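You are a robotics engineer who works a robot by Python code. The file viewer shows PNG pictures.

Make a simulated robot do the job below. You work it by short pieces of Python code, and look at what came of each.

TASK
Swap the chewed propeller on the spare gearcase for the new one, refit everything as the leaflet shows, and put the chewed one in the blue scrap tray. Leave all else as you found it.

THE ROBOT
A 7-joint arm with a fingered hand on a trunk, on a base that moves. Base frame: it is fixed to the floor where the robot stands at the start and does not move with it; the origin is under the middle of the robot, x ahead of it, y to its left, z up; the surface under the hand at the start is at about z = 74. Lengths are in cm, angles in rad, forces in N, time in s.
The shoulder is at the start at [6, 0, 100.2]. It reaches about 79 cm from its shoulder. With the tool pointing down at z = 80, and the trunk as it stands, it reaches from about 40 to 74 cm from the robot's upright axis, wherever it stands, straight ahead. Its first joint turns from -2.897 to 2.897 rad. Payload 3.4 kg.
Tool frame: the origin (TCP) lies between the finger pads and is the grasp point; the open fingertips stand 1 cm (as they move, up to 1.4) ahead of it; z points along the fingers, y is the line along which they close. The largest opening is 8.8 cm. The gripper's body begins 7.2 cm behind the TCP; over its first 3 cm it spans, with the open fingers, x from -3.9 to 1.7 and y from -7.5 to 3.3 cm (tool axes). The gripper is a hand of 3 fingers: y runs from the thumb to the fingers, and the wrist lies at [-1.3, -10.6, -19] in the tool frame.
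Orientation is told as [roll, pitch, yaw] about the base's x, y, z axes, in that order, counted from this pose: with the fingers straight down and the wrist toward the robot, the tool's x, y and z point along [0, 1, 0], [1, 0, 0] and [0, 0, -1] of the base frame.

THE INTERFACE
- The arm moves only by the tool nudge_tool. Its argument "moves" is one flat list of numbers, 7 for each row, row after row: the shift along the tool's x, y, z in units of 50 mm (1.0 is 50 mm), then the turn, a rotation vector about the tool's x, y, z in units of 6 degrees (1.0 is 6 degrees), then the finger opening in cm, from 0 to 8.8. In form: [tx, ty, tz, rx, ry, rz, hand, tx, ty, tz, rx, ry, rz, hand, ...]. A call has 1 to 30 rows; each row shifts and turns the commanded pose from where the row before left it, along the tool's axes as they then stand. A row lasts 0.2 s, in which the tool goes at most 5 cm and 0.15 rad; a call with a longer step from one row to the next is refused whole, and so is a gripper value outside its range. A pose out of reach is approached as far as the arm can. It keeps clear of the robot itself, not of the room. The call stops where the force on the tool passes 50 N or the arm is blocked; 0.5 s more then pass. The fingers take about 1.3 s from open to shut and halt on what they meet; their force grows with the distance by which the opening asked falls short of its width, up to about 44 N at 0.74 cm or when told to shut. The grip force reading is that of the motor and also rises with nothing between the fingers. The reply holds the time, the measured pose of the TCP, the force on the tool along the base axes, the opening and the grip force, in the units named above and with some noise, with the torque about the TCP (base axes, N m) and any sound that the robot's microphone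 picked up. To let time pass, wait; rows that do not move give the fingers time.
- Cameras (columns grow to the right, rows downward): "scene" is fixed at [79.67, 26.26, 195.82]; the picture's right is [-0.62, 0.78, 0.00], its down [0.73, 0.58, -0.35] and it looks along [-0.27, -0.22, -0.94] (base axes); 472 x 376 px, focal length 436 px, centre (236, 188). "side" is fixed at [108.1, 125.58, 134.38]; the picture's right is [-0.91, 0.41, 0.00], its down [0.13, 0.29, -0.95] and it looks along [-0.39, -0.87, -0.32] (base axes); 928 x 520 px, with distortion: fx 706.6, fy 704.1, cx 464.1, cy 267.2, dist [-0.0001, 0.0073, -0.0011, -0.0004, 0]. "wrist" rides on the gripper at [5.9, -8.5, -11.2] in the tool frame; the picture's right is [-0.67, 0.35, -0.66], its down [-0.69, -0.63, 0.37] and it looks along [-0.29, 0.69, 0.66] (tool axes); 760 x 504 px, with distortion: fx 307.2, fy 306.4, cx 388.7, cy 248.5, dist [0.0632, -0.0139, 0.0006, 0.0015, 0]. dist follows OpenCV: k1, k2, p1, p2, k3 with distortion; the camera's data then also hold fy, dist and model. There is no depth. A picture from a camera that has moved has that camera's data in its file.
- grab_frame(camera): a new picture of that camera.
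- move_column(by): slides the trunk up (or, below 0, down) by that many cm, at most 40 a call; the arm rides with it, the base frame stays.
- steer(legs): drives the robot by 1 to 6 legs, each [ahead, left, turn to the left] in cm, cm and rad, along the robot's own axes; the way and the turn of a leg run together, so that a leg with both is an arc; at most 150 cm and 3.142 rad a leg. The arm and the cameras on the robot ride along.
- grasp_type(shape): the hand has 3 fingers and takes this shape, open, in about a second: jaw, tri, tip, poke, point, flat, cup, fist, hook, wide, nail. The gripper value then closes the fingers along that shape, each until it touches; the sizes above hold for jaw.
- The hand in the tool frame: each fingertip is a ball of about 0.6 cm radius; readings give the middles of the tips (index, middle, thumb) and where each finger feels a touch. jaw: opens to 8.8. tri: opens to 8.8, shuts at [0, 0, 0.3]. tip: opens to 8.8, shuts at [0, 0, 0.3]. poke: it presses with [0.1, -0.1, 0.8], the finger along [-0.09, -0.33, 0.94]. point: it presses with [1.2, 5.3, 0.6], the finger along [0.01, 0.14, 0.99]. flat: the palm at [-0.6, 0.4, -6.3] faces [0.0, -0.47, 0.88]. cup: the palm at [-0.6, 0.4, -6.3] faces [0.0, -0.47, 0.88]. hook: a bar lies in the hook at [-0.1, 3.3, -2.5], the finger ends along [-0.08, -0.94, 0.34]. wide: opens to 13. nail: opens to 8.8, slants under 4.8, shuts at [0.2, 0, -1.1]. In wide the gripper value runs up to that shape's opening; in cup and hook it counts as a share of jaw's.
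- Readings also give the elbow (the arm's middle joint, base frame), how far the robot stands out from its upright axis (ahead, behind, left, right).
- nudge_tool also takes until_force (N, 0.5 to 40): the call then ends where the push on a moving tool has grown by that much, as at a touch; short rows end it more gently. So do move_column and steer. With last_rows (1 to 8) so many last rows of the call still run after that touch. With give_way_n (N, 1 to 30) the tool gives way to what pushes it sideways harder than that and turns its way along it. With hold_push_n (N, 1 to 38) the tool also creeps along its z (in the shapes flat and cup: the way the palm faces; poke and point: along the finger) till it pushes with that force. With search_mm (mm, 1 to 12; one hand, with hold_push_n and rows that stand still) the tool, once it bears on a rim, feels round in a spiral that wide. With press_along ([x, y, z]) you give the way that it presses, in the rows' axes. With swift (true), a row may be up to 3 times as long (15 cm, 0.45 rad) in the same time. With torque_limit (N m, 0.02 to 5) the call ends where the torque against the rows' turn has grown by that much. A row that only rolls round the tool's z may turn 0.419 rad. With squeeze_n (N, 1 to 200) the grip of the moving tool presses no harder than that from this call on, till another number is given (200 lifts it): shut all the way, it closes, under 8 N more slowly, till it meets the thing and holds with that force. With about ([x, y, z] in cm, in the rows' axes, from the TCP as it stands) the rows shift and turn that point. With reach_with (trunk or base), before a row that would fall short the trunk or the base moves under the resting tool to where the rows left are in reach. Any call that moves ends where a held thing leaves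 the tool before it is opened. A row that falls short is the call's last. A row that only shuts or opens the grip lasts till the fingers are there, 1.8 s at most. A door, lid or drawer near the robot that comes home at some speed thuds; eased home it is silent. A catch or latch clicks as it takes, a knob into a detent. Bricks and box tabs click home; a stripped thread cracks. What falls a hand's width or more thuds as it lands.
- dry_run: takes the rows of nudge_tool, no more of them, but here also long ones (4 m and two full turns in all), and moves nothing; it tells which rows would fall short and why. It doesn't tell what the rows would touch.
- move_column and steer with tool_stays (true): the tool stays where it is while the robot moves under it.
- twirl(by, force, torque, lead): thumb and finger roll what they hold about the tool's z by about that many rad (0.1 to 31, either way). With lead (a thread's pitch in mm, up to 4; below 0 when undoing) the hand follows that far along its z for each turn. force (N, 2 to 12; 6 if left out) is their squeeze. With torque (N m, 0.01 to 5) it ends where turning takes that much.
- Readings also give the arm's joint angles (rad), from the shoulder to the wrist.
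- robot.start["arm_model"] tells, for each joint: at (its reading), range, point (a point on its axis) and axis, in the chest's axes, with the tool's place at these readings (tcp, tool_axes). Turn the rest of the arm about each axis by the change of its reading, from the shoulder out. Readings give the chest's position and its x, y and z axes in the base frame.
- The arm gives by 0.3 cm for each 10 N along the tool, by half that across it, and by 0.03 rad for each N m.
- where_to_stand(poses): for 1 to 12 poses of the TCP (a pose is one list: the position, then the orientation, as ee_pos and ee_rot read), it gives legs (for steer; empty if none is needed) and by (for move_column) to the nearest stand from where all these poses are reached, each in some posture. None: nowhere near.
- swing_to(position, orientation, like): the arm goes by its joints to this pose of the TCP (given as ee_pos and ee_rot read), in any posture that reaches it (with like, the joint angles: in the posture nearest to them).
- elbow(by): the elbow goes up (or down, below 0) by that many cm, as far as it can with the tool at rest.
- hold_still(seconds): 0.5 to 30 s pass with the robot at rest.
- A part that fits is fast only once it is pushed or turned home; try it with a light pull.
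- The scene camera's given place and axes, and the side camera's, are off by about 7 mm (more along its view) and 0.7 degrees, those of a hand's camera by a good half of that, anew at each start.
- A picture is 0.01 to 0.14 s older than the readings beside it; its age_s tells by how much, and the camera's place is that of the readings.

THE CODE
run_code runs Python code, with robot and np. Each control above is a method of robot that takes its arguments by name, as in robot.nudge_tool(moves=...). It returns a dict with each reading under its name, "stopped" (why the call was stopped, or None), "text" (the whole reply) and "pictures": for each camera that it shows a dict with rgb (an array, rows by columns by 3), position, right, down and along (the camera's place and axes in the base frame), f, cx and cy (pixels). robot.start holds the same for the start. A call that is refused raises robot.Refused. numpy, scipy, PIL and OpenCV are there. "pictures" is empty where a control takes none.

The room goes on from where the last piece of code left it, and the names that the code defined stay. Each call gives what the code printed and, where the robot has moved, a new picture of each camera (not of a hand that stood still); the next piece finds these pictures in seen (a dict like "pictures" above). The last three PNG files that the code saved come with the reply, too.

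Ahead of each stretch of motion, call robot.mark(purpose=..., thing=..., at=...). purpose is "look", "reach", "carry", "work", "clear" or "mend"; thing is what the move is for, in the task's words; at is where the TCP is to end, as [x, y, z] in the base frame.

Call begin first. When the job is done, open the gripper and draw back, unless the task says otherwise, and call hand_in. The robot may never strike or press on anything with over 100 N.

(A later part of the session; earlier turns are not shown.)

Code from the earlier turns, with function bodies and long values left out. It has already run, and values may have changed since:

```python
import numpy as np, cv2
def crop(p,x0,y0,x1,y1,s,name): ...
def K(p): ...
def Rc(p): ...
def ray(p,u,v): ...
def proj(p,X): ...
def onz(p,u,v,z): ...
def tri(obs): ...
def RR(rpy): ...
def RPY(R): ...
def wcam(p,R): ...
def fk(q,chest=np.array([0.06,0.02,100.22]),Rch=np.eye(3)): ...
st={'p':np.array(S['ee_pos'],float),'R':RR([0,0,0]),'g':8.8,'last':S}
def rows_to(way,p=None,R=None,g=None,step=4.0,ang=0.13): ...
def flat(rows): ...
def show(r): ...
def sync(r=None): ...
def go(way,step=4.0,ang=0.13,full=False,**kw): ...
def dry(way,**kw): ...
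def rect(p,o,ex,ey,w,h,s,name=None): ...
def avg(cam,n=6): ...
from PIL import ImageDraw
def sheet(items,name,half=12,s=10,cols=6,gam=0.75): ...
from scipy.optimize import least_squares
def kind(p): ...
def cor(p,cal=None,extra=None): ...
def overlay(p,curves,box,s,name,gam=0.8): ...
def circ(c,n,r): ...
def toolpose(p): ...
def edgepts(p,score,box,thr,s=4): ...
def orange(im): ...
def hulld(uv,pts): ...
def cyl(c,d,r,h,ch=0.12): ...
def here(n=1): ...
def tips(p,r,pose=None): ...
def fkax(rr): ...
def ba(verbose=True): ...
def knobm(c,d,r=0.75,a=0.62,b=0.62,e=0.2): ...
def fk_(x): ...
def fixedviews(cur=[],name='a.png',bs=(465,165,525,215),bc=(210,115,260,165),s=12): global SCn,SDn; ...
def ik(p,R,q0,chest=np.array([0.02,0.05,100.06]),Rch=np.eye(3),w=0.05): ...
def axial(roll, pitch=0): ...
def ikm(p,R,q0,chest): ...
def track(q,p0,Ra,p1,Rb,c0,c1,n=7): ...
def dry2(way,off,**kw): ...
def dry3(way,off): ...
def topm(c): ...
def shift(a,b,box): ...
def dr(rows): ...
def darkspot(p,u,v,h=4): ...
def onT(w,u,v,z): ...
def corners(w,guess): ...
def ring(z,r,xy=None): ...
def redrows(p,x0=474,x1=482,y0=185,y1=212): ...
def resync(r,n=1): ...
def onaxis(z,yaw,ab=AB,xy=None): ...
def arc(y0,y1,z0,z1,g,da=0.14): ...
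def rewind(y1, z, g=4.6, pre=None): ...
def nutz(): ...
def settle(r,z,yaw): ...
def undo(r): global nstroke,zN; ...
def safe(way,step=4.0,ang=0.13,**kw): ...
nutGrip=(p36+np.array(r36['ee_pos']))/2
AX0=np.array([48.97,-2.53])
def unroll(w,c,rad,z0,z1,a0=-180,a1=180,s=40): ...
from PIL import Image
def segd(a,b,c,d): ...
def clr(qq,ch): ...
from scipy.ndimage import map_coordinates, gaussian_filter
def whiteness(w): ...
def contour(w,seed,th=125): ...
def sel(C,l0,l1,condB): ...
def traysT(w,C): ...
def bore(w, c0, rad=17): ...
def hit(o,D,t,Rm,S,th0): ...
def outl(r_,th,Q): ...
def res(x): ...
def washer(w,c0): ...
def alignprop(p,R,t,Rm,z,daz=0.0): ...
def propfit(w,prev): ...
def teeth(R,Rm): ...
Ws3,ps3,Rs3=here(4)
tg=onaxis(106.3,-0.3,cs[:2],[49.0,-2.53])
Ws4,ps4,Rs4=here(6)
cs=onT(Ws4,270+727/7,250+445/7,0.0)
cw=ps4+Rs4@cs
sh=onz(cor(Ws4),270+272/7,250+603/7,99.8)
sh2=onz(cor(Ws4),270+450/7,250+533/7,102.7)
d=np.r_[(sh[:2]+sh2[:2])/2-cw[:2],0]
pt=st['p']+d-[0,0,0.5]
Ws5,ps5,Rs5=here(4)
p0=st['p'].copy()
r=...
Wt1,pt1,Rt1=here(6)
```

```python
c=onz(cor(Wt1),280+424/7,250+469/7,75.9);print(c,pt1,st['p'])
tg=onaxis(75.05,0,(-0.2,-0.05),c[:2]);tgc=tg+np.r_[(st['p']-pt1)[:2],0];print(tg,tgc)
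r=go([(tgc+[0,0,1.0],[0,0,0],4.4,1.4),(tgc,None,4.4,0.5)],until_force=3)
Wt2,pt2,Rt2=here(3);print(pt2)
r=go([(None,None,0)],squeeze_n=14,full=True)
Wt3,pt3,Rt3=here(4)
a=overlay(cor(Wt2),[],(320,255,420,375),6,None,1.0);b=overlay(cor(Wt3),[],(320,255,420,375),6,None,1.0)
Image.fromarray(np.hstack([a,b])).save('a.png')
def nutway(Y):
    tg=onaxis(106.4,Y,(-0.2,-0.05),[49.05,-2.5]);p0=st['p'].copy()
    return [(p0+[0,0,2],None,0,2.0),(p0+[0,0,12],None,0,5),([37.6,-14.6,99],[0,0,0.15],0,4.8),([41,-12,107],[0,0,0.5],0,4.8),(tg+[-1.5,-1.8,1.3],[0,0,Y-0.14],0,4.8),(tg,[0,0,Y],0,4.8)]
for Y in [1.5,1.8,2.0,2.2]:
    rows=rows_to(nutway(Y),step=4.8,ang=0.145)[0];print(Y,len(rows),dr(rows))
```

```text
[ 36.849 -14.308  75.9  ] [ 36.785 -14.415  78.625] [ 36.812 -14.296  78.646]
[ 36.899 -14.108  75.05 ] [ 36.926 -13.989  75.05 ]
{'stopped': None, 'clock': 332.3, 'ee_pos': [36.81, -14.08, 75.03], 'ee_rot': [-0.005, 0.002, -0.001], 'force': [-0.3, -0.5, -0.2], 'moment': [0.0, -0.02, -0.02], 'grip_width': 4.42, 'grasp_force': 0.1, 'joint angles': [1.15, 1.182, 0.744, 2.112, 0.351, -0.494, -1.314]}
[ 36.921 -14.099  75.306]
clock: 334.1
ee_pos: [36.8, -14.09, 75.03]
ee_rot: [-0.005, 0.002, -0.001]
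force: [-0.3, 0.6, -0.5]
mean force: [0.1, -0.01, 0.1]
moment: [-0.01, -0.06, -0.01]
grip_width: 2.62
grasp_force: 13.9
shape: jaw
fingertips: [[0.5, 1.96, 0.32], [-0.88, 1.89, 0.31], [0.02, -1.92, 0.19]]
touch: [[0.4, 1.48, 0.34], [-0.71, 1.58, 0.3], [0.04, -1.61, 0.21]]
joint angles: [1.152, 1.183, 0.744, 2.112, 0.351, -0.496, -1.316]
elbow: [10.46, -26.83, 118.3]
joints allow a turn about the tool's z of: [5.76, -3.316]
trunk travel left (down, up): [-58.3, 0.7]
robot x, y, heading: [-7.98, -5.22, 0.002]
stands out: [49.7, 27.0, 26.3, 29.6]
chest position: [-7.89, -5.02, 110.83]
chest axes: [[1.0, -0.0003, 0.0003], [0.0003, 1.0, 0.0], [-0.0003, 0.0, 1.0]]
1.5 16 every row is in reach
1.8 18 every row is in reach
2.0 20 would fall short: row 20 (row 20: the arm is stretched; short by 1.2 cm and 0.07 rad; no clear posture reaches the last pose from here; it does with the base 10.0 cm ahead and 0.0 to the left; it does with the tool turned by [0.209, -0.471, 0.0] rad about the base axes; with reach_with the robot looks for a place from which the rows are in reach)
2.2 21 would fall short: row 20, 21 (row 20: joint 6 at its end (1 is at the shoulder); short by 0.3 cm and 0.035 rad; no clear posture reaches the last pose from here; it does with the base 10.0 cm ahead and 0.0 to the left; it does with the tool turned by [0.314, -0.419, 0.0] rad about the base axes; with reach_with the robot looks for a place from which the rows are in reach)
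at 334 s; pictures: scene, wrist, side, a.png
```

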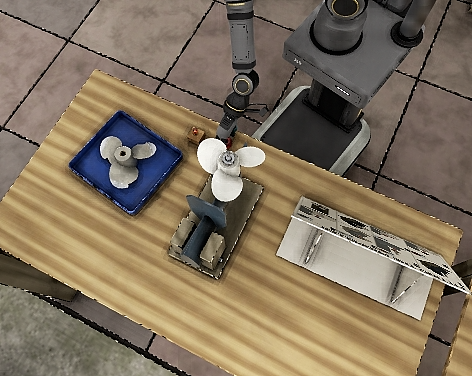

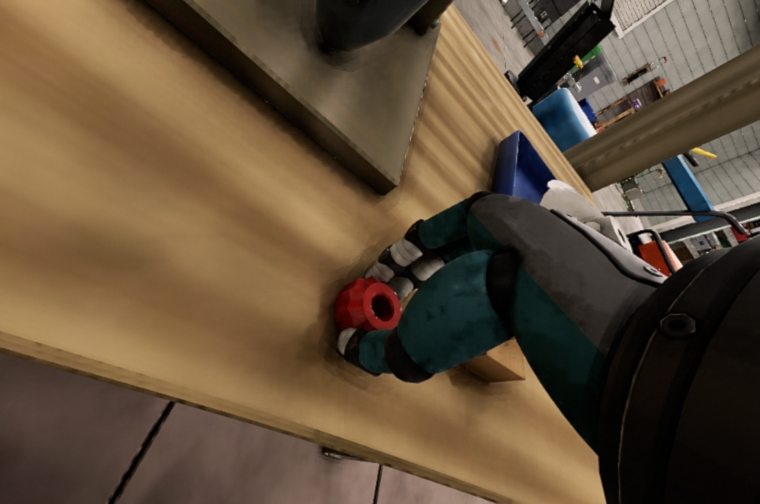

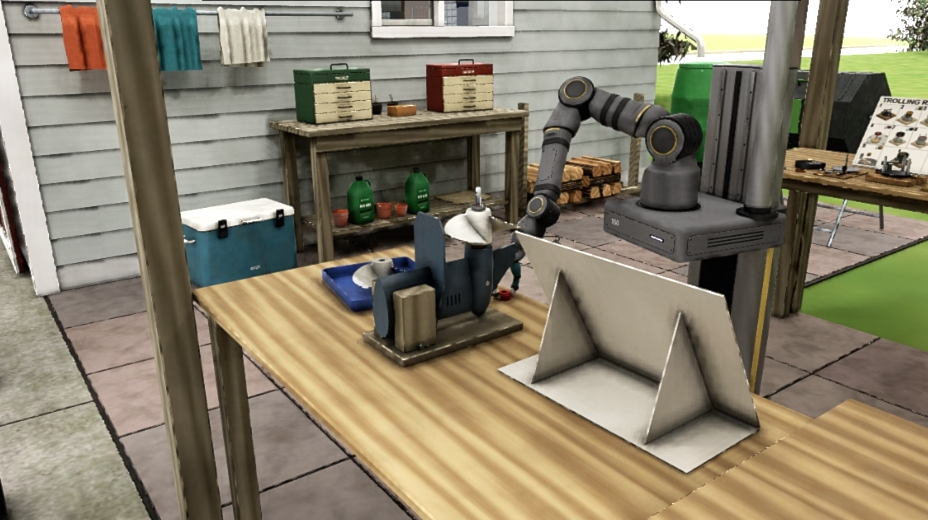

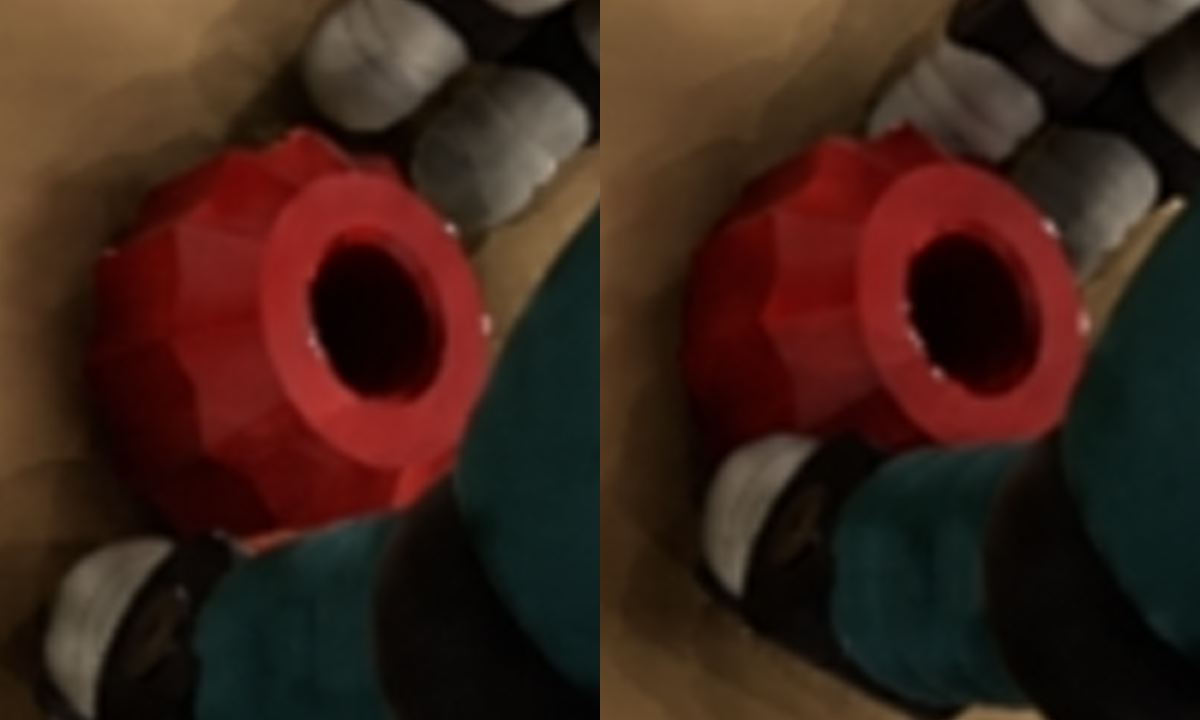

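```python
cn=onT(Wt3,320+(975-600)/6,255+310/6,-0.87);print(cn)
Y0=1.7
way=nutway(Y0);tg=onaxis(106.4,Y0,cn[:2],[49.05,-2.5]);way[-1]=(tg,[0,0,Y0],0,1.5)
robot.mark(purpose='carry',thing='red nut',at=[tg[0],tg[1],102.5])
r=safe(way,step=4.8,ang=0.145);print(r['text'])
Wt4,pt4,Rt4=here(6);print(pt4)
overlay(cor(Wt4),[ring(104.45,0.5,AX0),ring(99.85,2.38,AX0),ring(100.8,1.45,AX0)],(270,250,420,380),7,'a.png',0.9)
fixedviews([np.array([[*AX0,109],[*AX0,100]])],'b.png',bs=(455,160,505,220),bc=(205,120,255,180),s=12)
```

```text
[-0.04  -0.202 -0.87 ]
{'stopped': None, 'clock': 338.6, 'ee_pos': [48.95, -2.38, 106.44], 'ee_rot': [0.003, 0.001, 1.695], 'force': [-0.5, 0.2, -0.2], 'moment': [0.03, -0.01, 0.02], 'grip_width': 2.56, 'grasp_force': 13.6, 'joint angles': [0.41, 1.0, 0.73, 0.724, 0.047, 1.613, -1.639]}
clock: 338.6
ee_pos: [48.95, -2.38, 106.44]
ee_rot: [0.003, 0.001, 1.695]
force: [-0.5, 0.2, -0.2]
moment: [0.03, -0.01, 0.02]
grip_width: 2.56
grasp_force: 13.6
shape: jaw
fingertips: [[0.5, 1.96, 0.32], [-1.01, 1.75, 0.34], [-0.03, -1.87, 0.22]]
touch: [[0.41, 1.63, 0.33], [-0.83, 1.47, 0.33], [0.1, -1.61, 0.23]]
joint angles: [0.41, 1.0, 0.73, 0.724, 0.047, 1.613, -1.639]
elbow: [20.32, -12.05, 122.9]
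joints allow a turn about the tool's z of: [3.665, -0.175]
trunk travel left (down, up): [-58.3, 0.7]
robot x, y, heading: [-7.98, -5.22, 0.002]
stands out: [63.3, 27.0, 26.3, 26.3]
chest position: [-7.84, -4.99, 110.87]
chest axes: [[1.0, -0.0003, -0.0001], [0.0003, 1.0, -0.0003], [0.0001, 0.0003, 1.0]]
[ 48.881  -2.397 106.502]
at 339 s; pictures: scene, wrist, side, a.png, b.png
```

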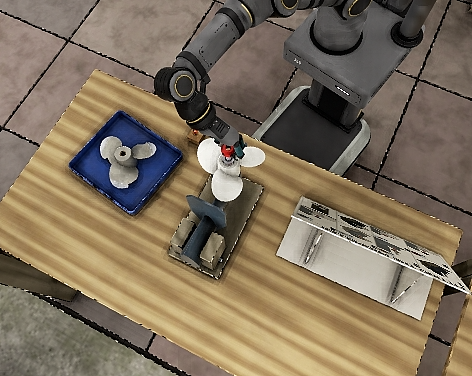

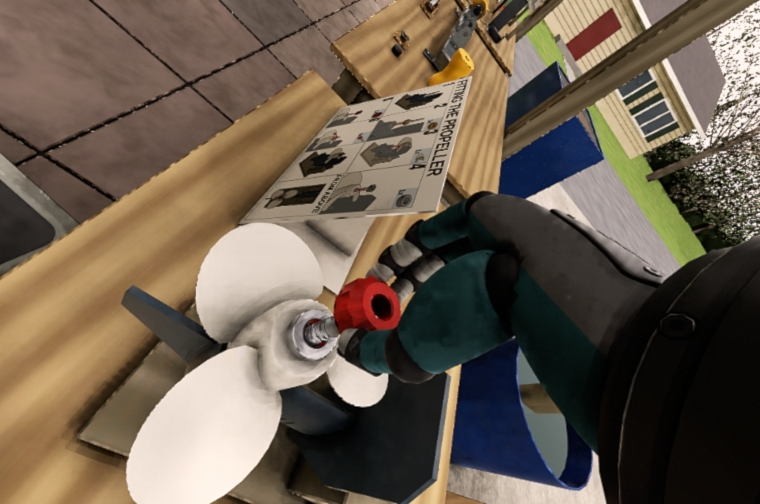

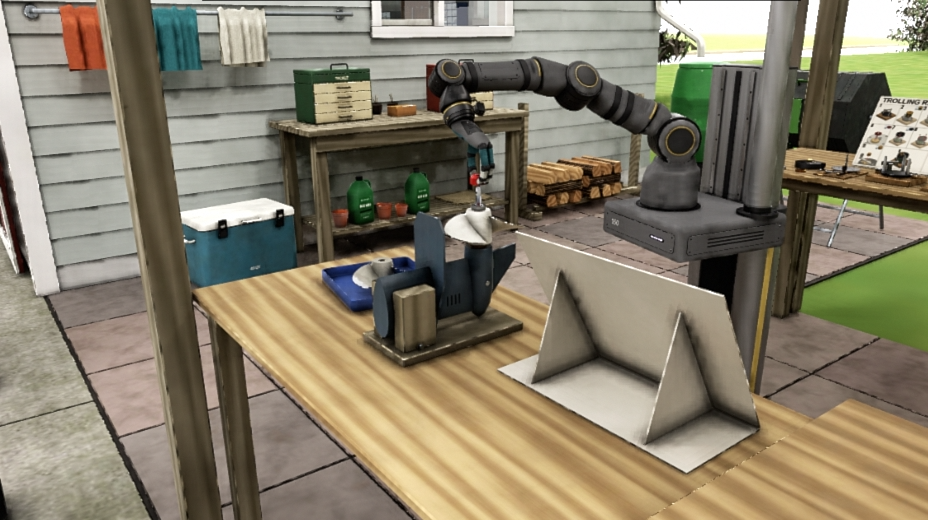

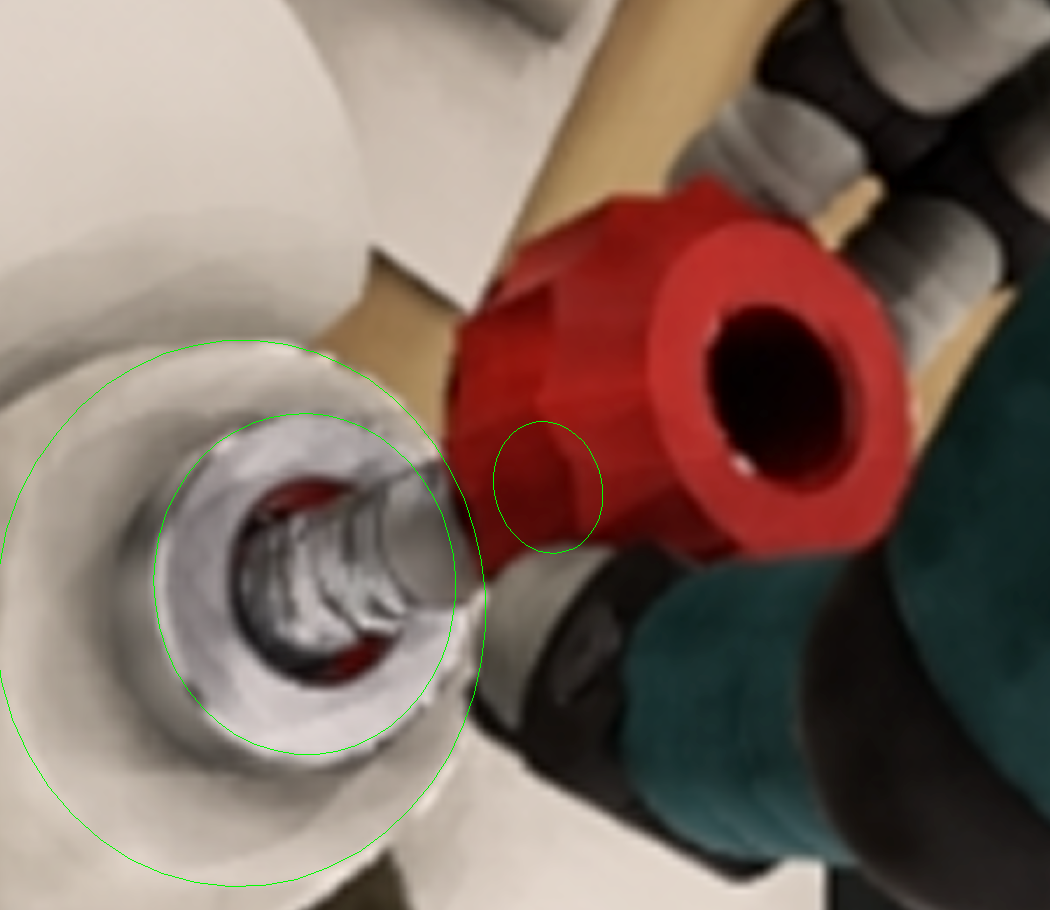

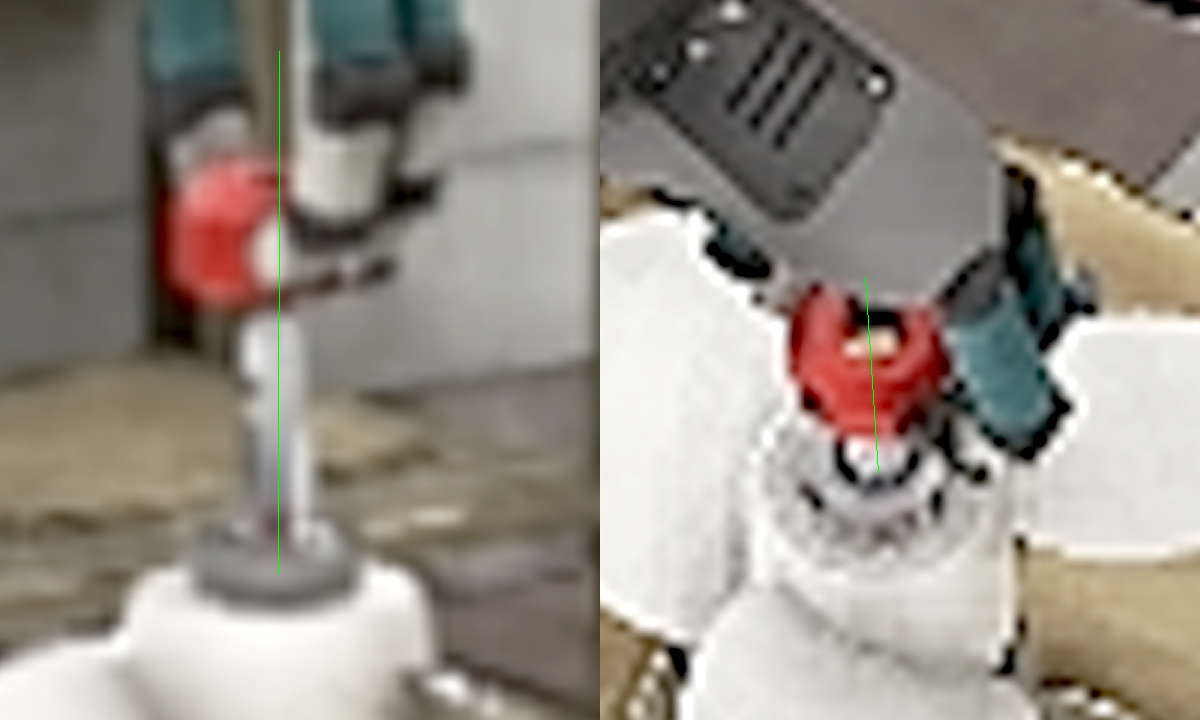

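```python
def nutedges(w,c0):
    im=gaussian_filter(w['rgb'].astype(float),(0.5,0.5,0));Rr=im[...,0];G=im[...,1]+0.3*im[...,0];O=[];I=[]
    def el(t): 
        a=np.radians(-17);v=np.array([0.74*np.cos(t),np.sin(t)]);return np.array([np.cos(a)*v[0]-np.sin(a)*v[1],np.sin(a)*v[0]+np.cos(a)*v[1]])
    for t in np.radians(np.arange(0,360,8)):
        d=el(t);rr=np.arange(20.5,29.5,0.1);v=map_coordinates(G,[c0[1]+rr*d[1],c0[0]+rr*d[0]],order=1);g=np.abs(gaussian_filter(np.gradient(v),3));i=np.argmax(g)
        if 3<i<len(rr)-4: O.append(c0+rr[i]*d)
    return np.array(O)
def fitring(w,O,rad=None):
    o,D=traysT(w,O)
    def f(x):
        n=np.array([x[3],x[4],1.]);n/=np.linalg.norm(n);c=x[:3];X=o+D*(((c-o)@n)/(D@n))[:,None]
        return np.r_[np.linalg.norm(X-c,axis=1)-(x[5] if rad is None else rad),(x[2]+0.87)*(10 if rad is None else 0.1)]
    s=least_squares(f,[0,-0.2,-0.87,0,0,1.12],loss='cauchy',f_scale=0.01);return s.x,np.median(np.abs(s.fun))
ims=[]
for w,c0 in [(Wt2,(382.5,308.2)),(Wt3,(382.2,306.3)),(Wt4,(381.6,305.9))]:
    O=nutedges(w,np.array(c0));print(fitring(w,O))
    im=overlay(cor(w),[],(330,268,415,340),7,None,0.7);d=ImageDraw.Draw(im)
    for u,v in O: d.point(((u-330)*7,(v-268)*7),fill=(0,255,0));d.ellipse([(u-330)*7-1,(v-268)*7-1,(u-330)*7+1,(v-268)*7+1],fill=(0,255,0))
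    ims.append(np.array(im))
Image.fromarray(np.hstack(ims)).save('a.png')
```

```text
(array([-0.093, -0.207, -0.87 ,  0.001,  0.005,  1.171]), np.float64(0.007715368249677335))
(array([-0.007, -0.164, -0.87 , -0.005,  0.016,  1.15 ]), np.float64(0.010778949256207593))
(array([-0.001, -0.141, -0.87 , -0.016, -0.006,  1.167]), np.float64(0.012623137933798212))
at 339 s; pictures: a.png
```

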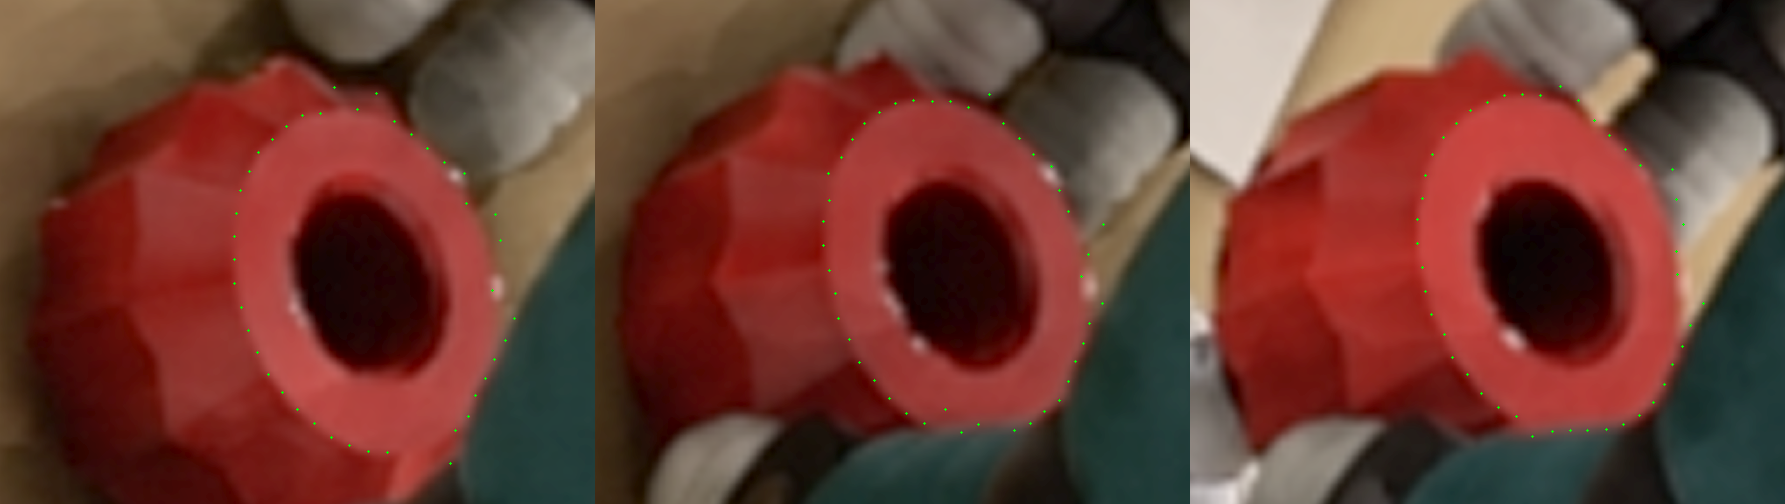

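```python
cn=np.array([0.0,-0.14,-0.87]);cw=pt4+Rt4@np.array([-0.015,-0.15,0.5])
W=cor(Wt4);sh=onz(W,270+322/7,250+582/7,100.8);sh2=onz(W,270+441/7,250+538/7,102.7);print(cw,sh,sh2)
d=np.r_[(0.35*sh[:2]+0.65*sh2[:2])-cw[:2],0];print(d)
pt=st['p']+d-[0,0,0.5]
r=go([(pt,None,0),(np.r_[pt[:2],102.2],None,0,0.35)],until_force=2.5,full=True)
Wt5,pt5,Rt5=here(4);print(pt5,fitring(Wt5,nutedges(Wt5,np.array([381.6,305.9]))))
overlay(cor(Wt5),[],(300,250,440,380),7,'a.png',0.9)
fixedviews([np.array([[*AX0,109],[*AX0,100]])],'b.png',bs=(455,160,505,220),bc=(205,120,255,180),s=12)
```

```text
[ 48.912  -2.545 106.002] [ 49.059  -2.491 100.8  ] [ 49.083  -2.471 102.7  ]
[0.162 0.067 0.   ]
clock: 340.0
ee_pos: [49.08, -2.33, 105.5]
ee_rot: [0.003, 0.001, 1.695]
force: [-0.4, -1.3, 0.0]
moment: [-0.01, 0.0, 0.01]
grip_width: 2.54
grasp_force: 13.9
shape: jaw
fingertips: [[0.49, 1.81, 0.37], [-0.94, 1.63, 0.32], [0.25, -2.03, 0.16]]
touch: [[0.51, 1.49, 0.35], [-0.75, 1.51, 0.28], [0.1, -1.62, 0.18]]
joint angles: [0.407, 1.014, 0.724, 0.728, 0.044, 1.597, -1.646]
elbow: [20.61, -12.3, 122.38]
joints allow a turn about the tool's z of: [3.665, -0.175]
trunk travel left (down, up): [-58.3, 0.7]
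robot x, y, heading: [-7.98, -5.22, 0.002]
stands out: [63.5, 27.0, 26.3, 26.3]
chest position: [-7.85, -5.0, 110.87]
chest axes: [[1.0, -0.0003, 0.0], [0.0003, 1.0, -0.0002], [0.0, 0.0002, 1.0]]
stopped in row 5: the force on the tool changed by as much as was asked; the commanded pose now lies on the row's line, as far along as the tool got
[ 49.215  -2.314 105.46 ] (array([ 0.006, -0.169, -0.87 ,  0.021, -0.006,  1.173]), np.float64(0.005783542327509661))
at 340 s; pictures: scene, wrist, side, a.png, b.png
```

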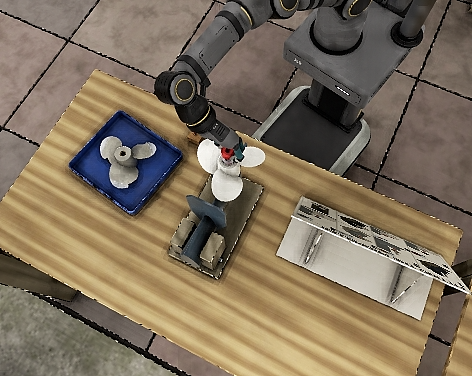

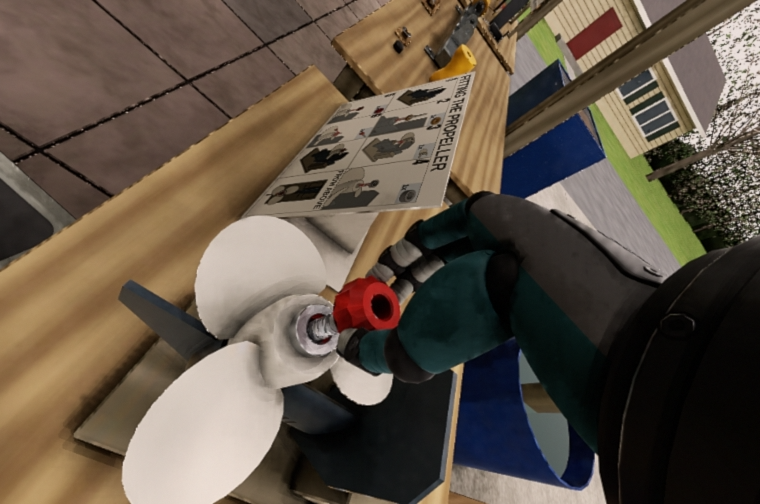

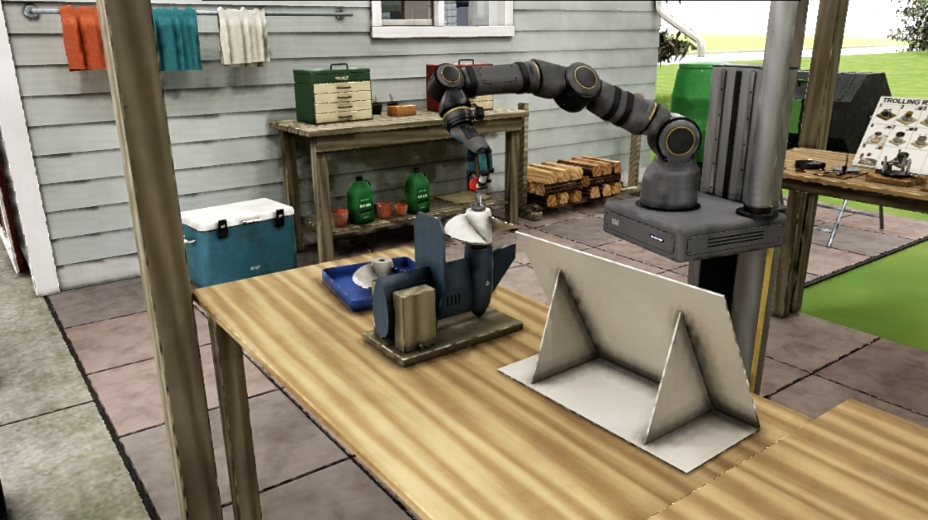

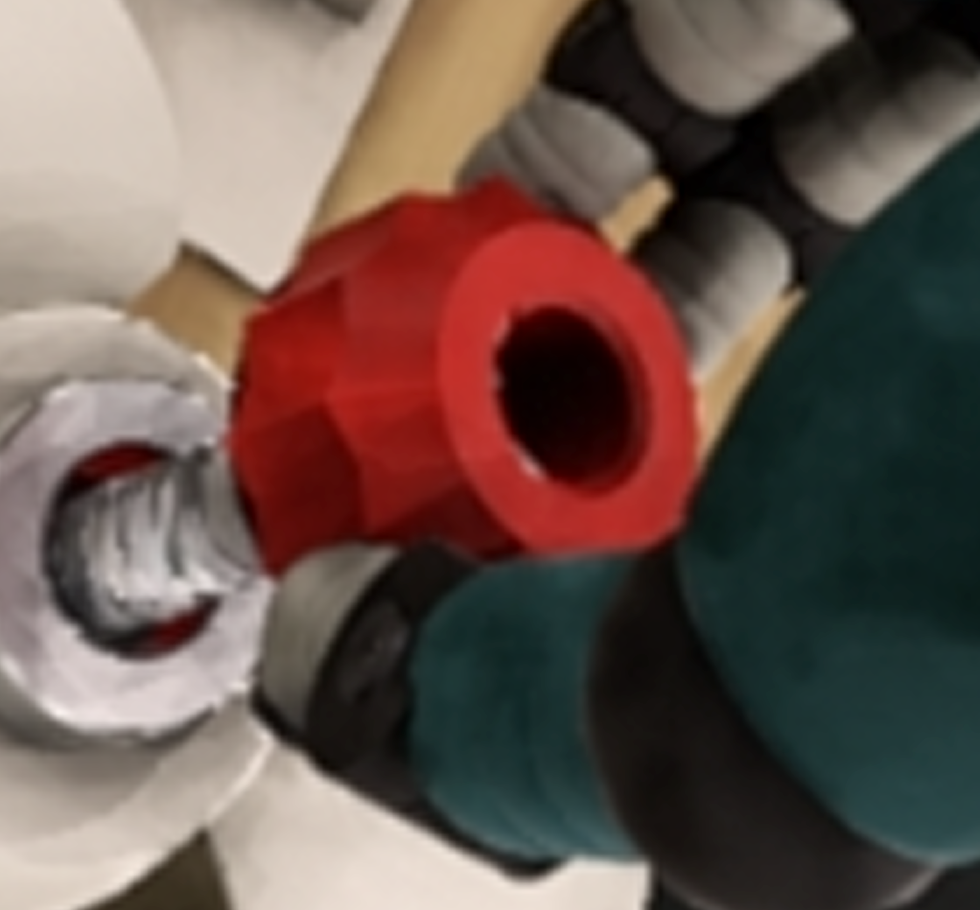

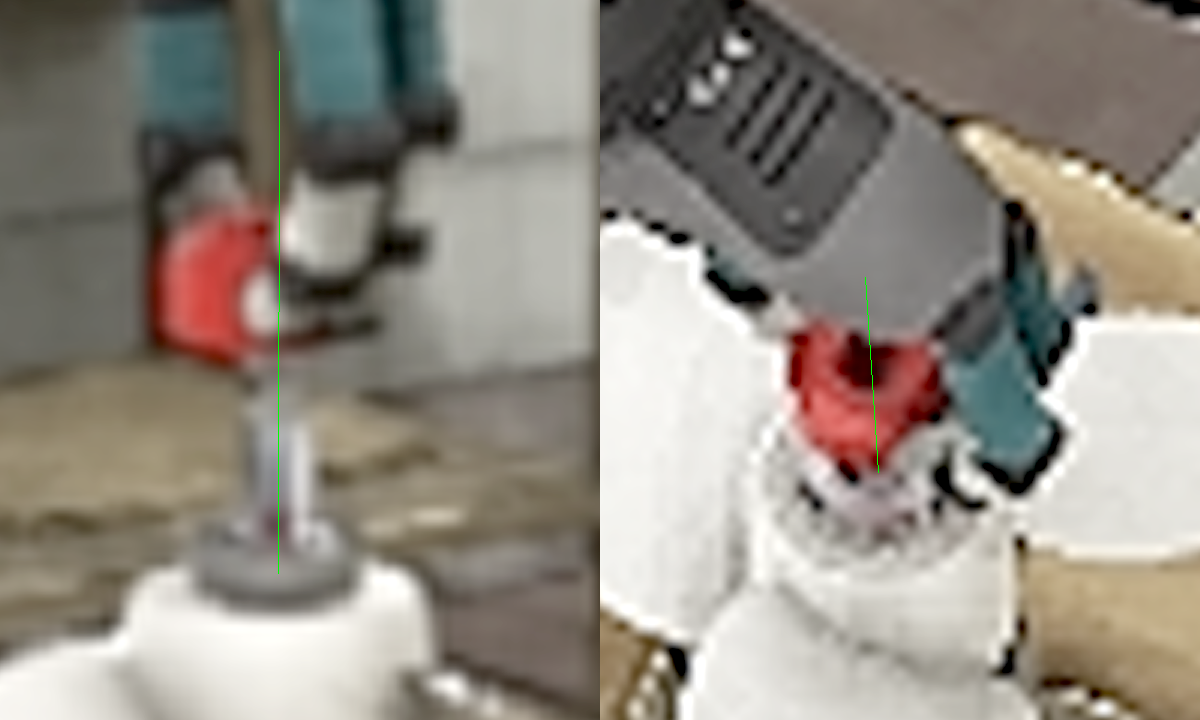

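```python
W=cor(Wt5);top=pt5+Rt5@np.array([0.006,-0.169,-0.87]);print('nut top',top,'spacer',onz(W,300+140/7,250+550/7,100.8),onz(W,300+258/7,250+508/7,102.7))
SDn=avg('side',16);SCn=avg('scene',16)
cur=[ring(top[2],1.17,top[:2]),ring(top[2],0.6,top[:2]),ring(top[2]-0.65,1.7,top[:2]),ring(top[2]-1.85,1.7,top[:2]),ring(100.8,1.45,AX0),ring(102.7,0.6,AX0),ring(99.8,2.38,AX0)]
a=overlay(cor(SDn),cur,(462,170,494,216),20,None,0.8);b=overlay(cor(SCn),cur,(212,132,244,178),20,None,0.8)
Image.fromarray(np.hstack([a,b])).save('b.png')
overlay(W,cur,(280,265,420,370),9,'a.png',0.8)
```

```text
nut top [ 49.235  -2.481 106.33 ] spacer [ 49.11   -2.578 100.8  ] [ 49.112  -2.653 102.7  ]
at 340 s; pictures: b.png, a.png
```

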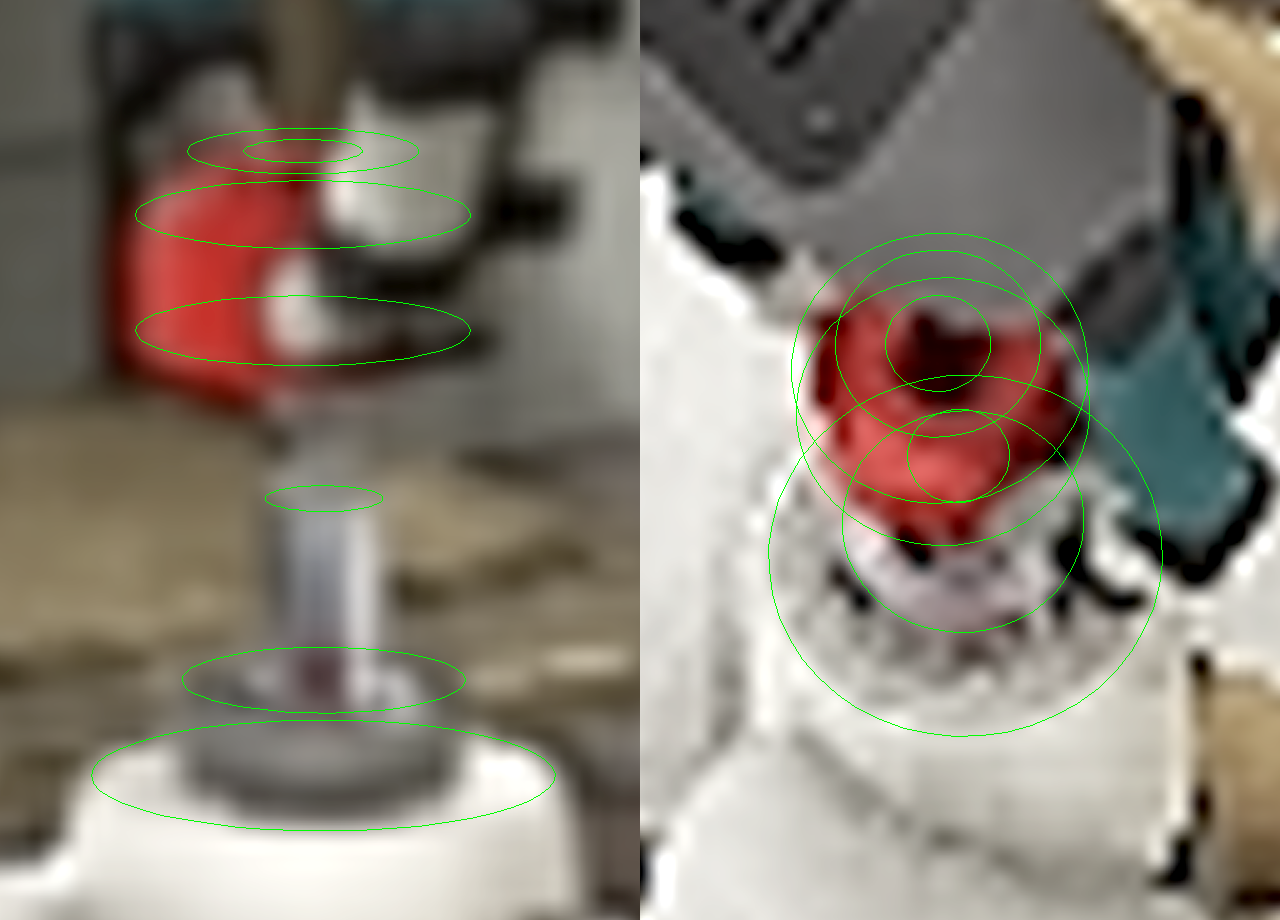

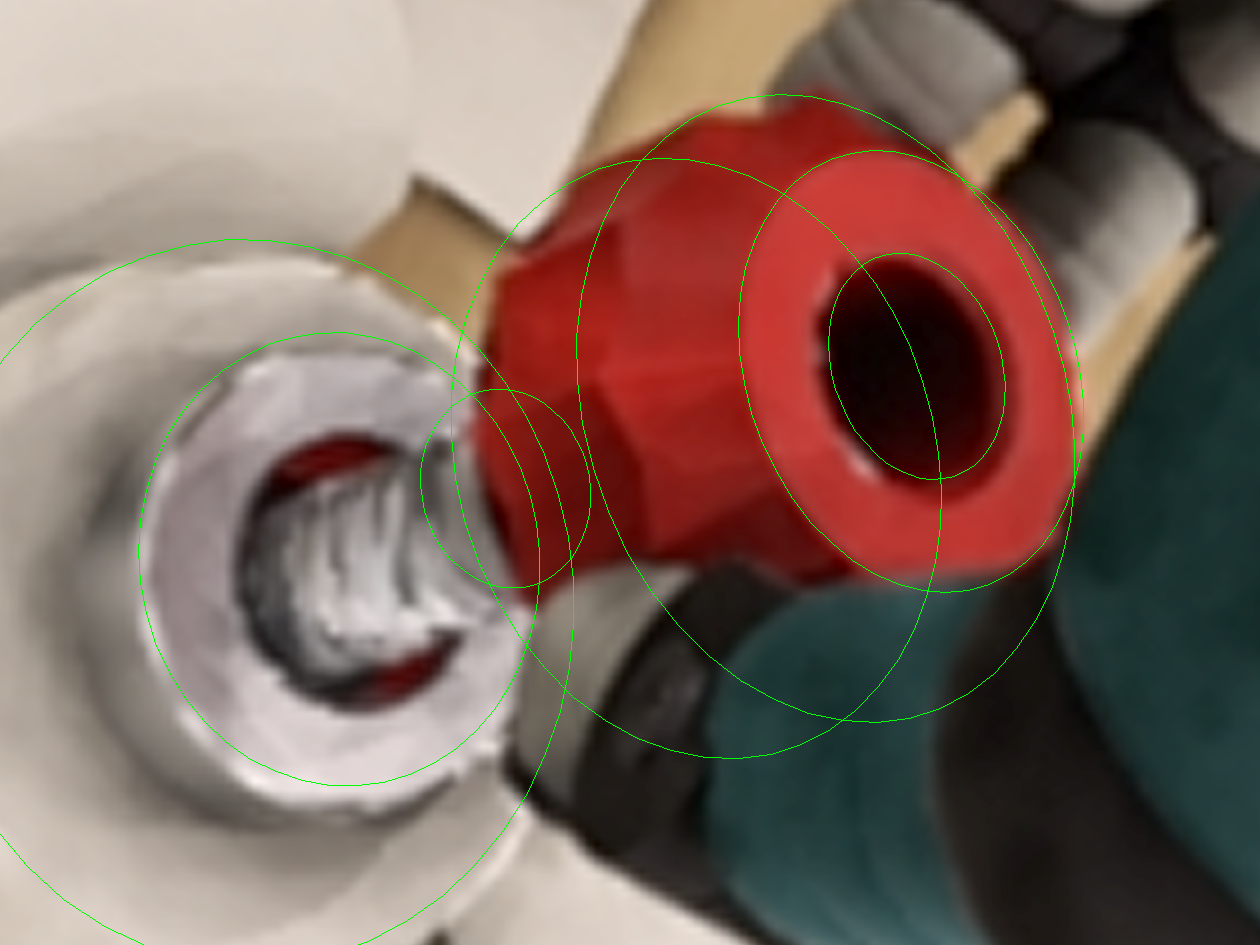

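```python
pt=st['p']+[-0.16,-0.12,0.02]
r=go([(pt,None,0),(np.r_[pt[:2],102.2],None,0,0.3)],until_force=3,full=True)
Wt6,pt6,Rt6=here(4);print(pt6,fitring(Wt6,nutedges(Wt6,np.array([381.6,305.9]))))
overlay(cor(Wt6),[],(300,250,440,380),7,'a.png',0.9)
fixedviews([np.array([[*AX0,109],[*AX0,100]])],'b.png',bs=(455,160,505,220),bc=(205,120,255,180),s=12)
```

```text
clock: 341.5
ee_pos: [48.84, -2.42, 105.22]
ee_rot: [0.003, 0.001, 1.695]
force: [-0.2, -2.2, -1.1]
moment: [-0.02, 0.03, 0.04]
grip_width: 2.54
grasp_force: 13.7
shape: jaw
fingertips: [[0.49, 1.81, 0.37], [-0.92, 1.83, 0.28], [-0.13, -2.07, 0.15]]
touch: [[0.46, 1.57, 0.29], [-0.69, 1.55, 0.25], [0.04, -1.57, 0.23]]
joint angles: [0.422, 1.002, 0.726, 0.764, 0.047, 1.578, -1.655]
elbow: [20.37, -12.59, 122.98]
joints allow a turn about the tool's z of: [3.665, -0.175]
trunk travel left (down, up): [-58.3, 0.7]
robot x, y, heading: [-7.98, -5.22, 0.002]
stands out: [63.3, 27.0, 26.3, 26.3]
chest position: [-7.84, -5.02, 110.87]
chest axes: [[1.0, -0.0004, -0.0001], [0.0004, 1.0, 0.0], [0.0001, 0.0, 1.0]]
stopped in row 5: the force on the tool changed by as much as was asked; the commanded pose now lies on the row's line, as far along as the tool got
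[ 48.816  -2.435 105.073] (array([-0.033, -0.165, -0.87 , -0.026, -0.006,  1.172]), np.float64(0.006329587021530747))
at 341 s; pictures: scene, wrist, side, a.png, b.png
```

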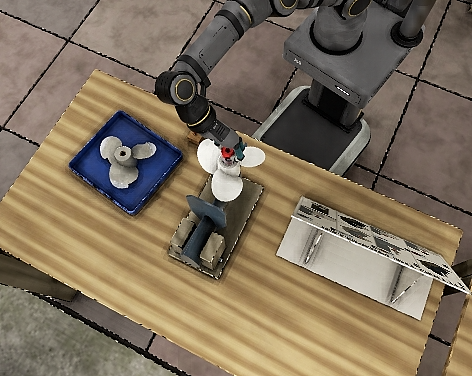

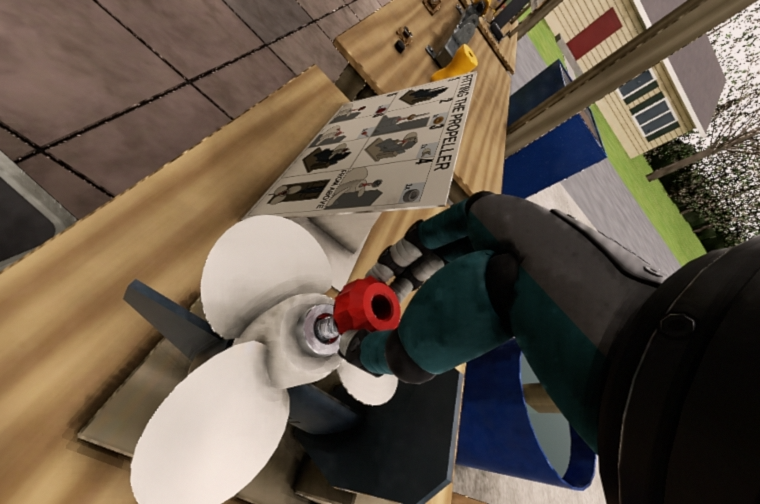

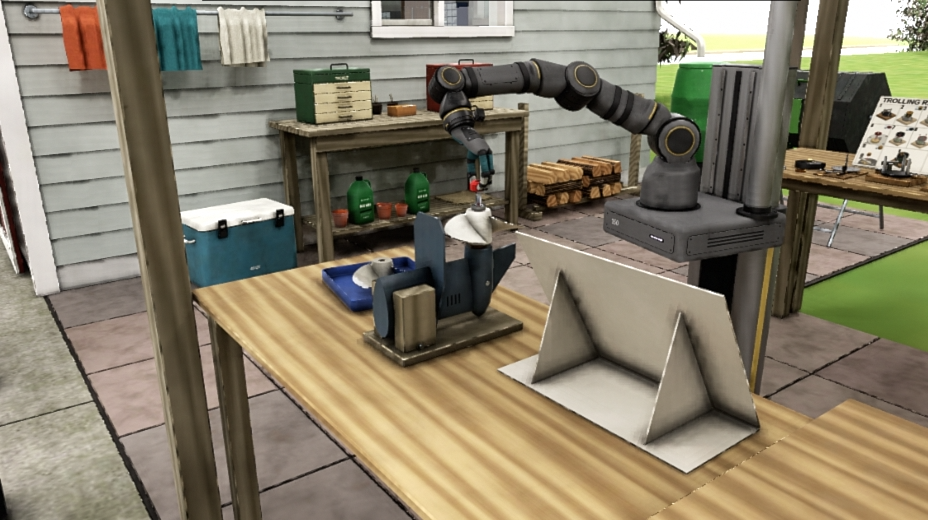

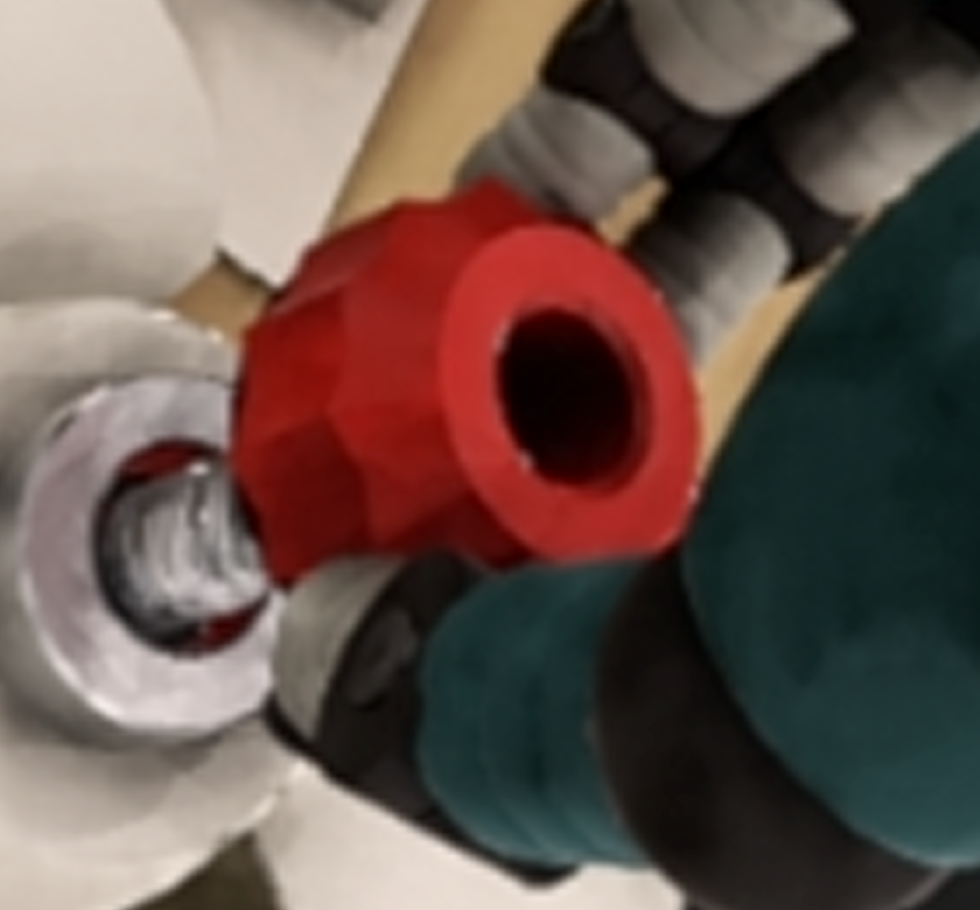

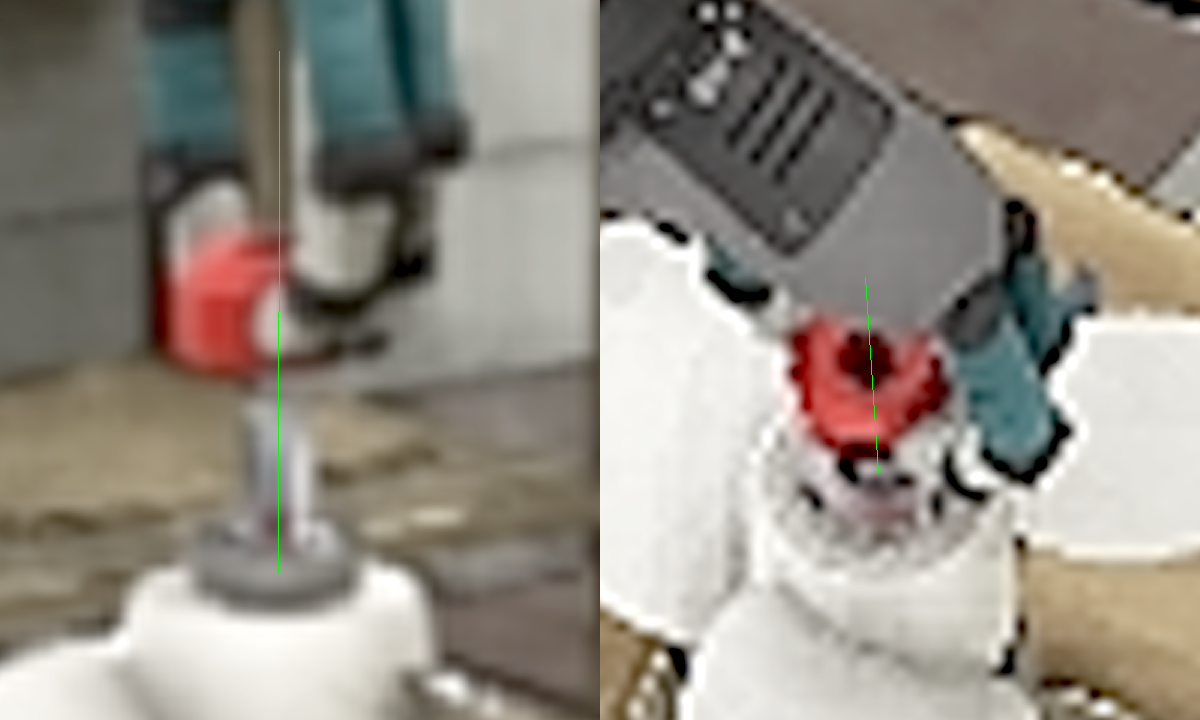

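```python
pt=st['p']+[0.02,-0.08,-0.1]
r=go([(pt,None,0),(np.r_[pt[:2],102.1],None,0,0.3)],until_force=4.5,full=True)
Wt7,pt7,Rt7=here(4);print(pt7,fitring(Wt7,nutedges(Wt7,np.array([381.6,305.9]))))
overlay(cor(Wt7),[],(300,250,440,380),7,'a.png',0.9)
fixedviews([np.array([[*AX0,109],[*AX0,100]])],'b.png',bs=(455,160,505,220),bc=(205,120,255,180),s=12)
```

```text
clock: 344.6
ee_pos: [48.89, -2.55, 102.69]
ee_rot: [0.001, -0.001, 1.695]
force: [-0.5, -1.2, 2.7]
moment: [0.04, 0.02, -0.05]
grip_width: 2.55
grasp_force: 13.8
shape: jaw
fingertips: [[0.49, 1.81, 0.37], [-0.92, 1.83, 0.28], [-0.1, -2.02, 0.16]]
touch: [[0.53, 1.51, 0.29], [-0.7, 1.46, 0.25], [0.09, -1.64, 0.2]]
joint angles: [0.443, 1.016, 0.719, 0.833, 0.047, 1.511, -1.686]
elbow: [20.72, -13.21, 122.45]
joints allow a turn about the tool's z of: [3.665, -0.175]
trunk travel left (down, up): [-58.3, 0.7]
robot x, y, heading: [-7.98, -5.22, 0.002]
stands out: [63.2, 27.0, 26.3, 26.3]
chest position: [-7.86, -5.01, 110.87]
chest axes: [[1.0, -0.0003, 0.0001], [0.0003, 1.0, -0.0001], [-0.0001, 0.0001, 1.0]]
stopped in row 12: the force on the tool changed by as much as was asked; the commanded pose now lies on the row's line, as far along as the tool got
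[ 48.873  -2.593 102.693] (array([ 0.003, -0.168, -0.87 , -0.029, -0.001,  1.187]), np.float64(0.02076057556655231))
at 345 s; pictures: scene, wrist, side, a.png, b.png
```

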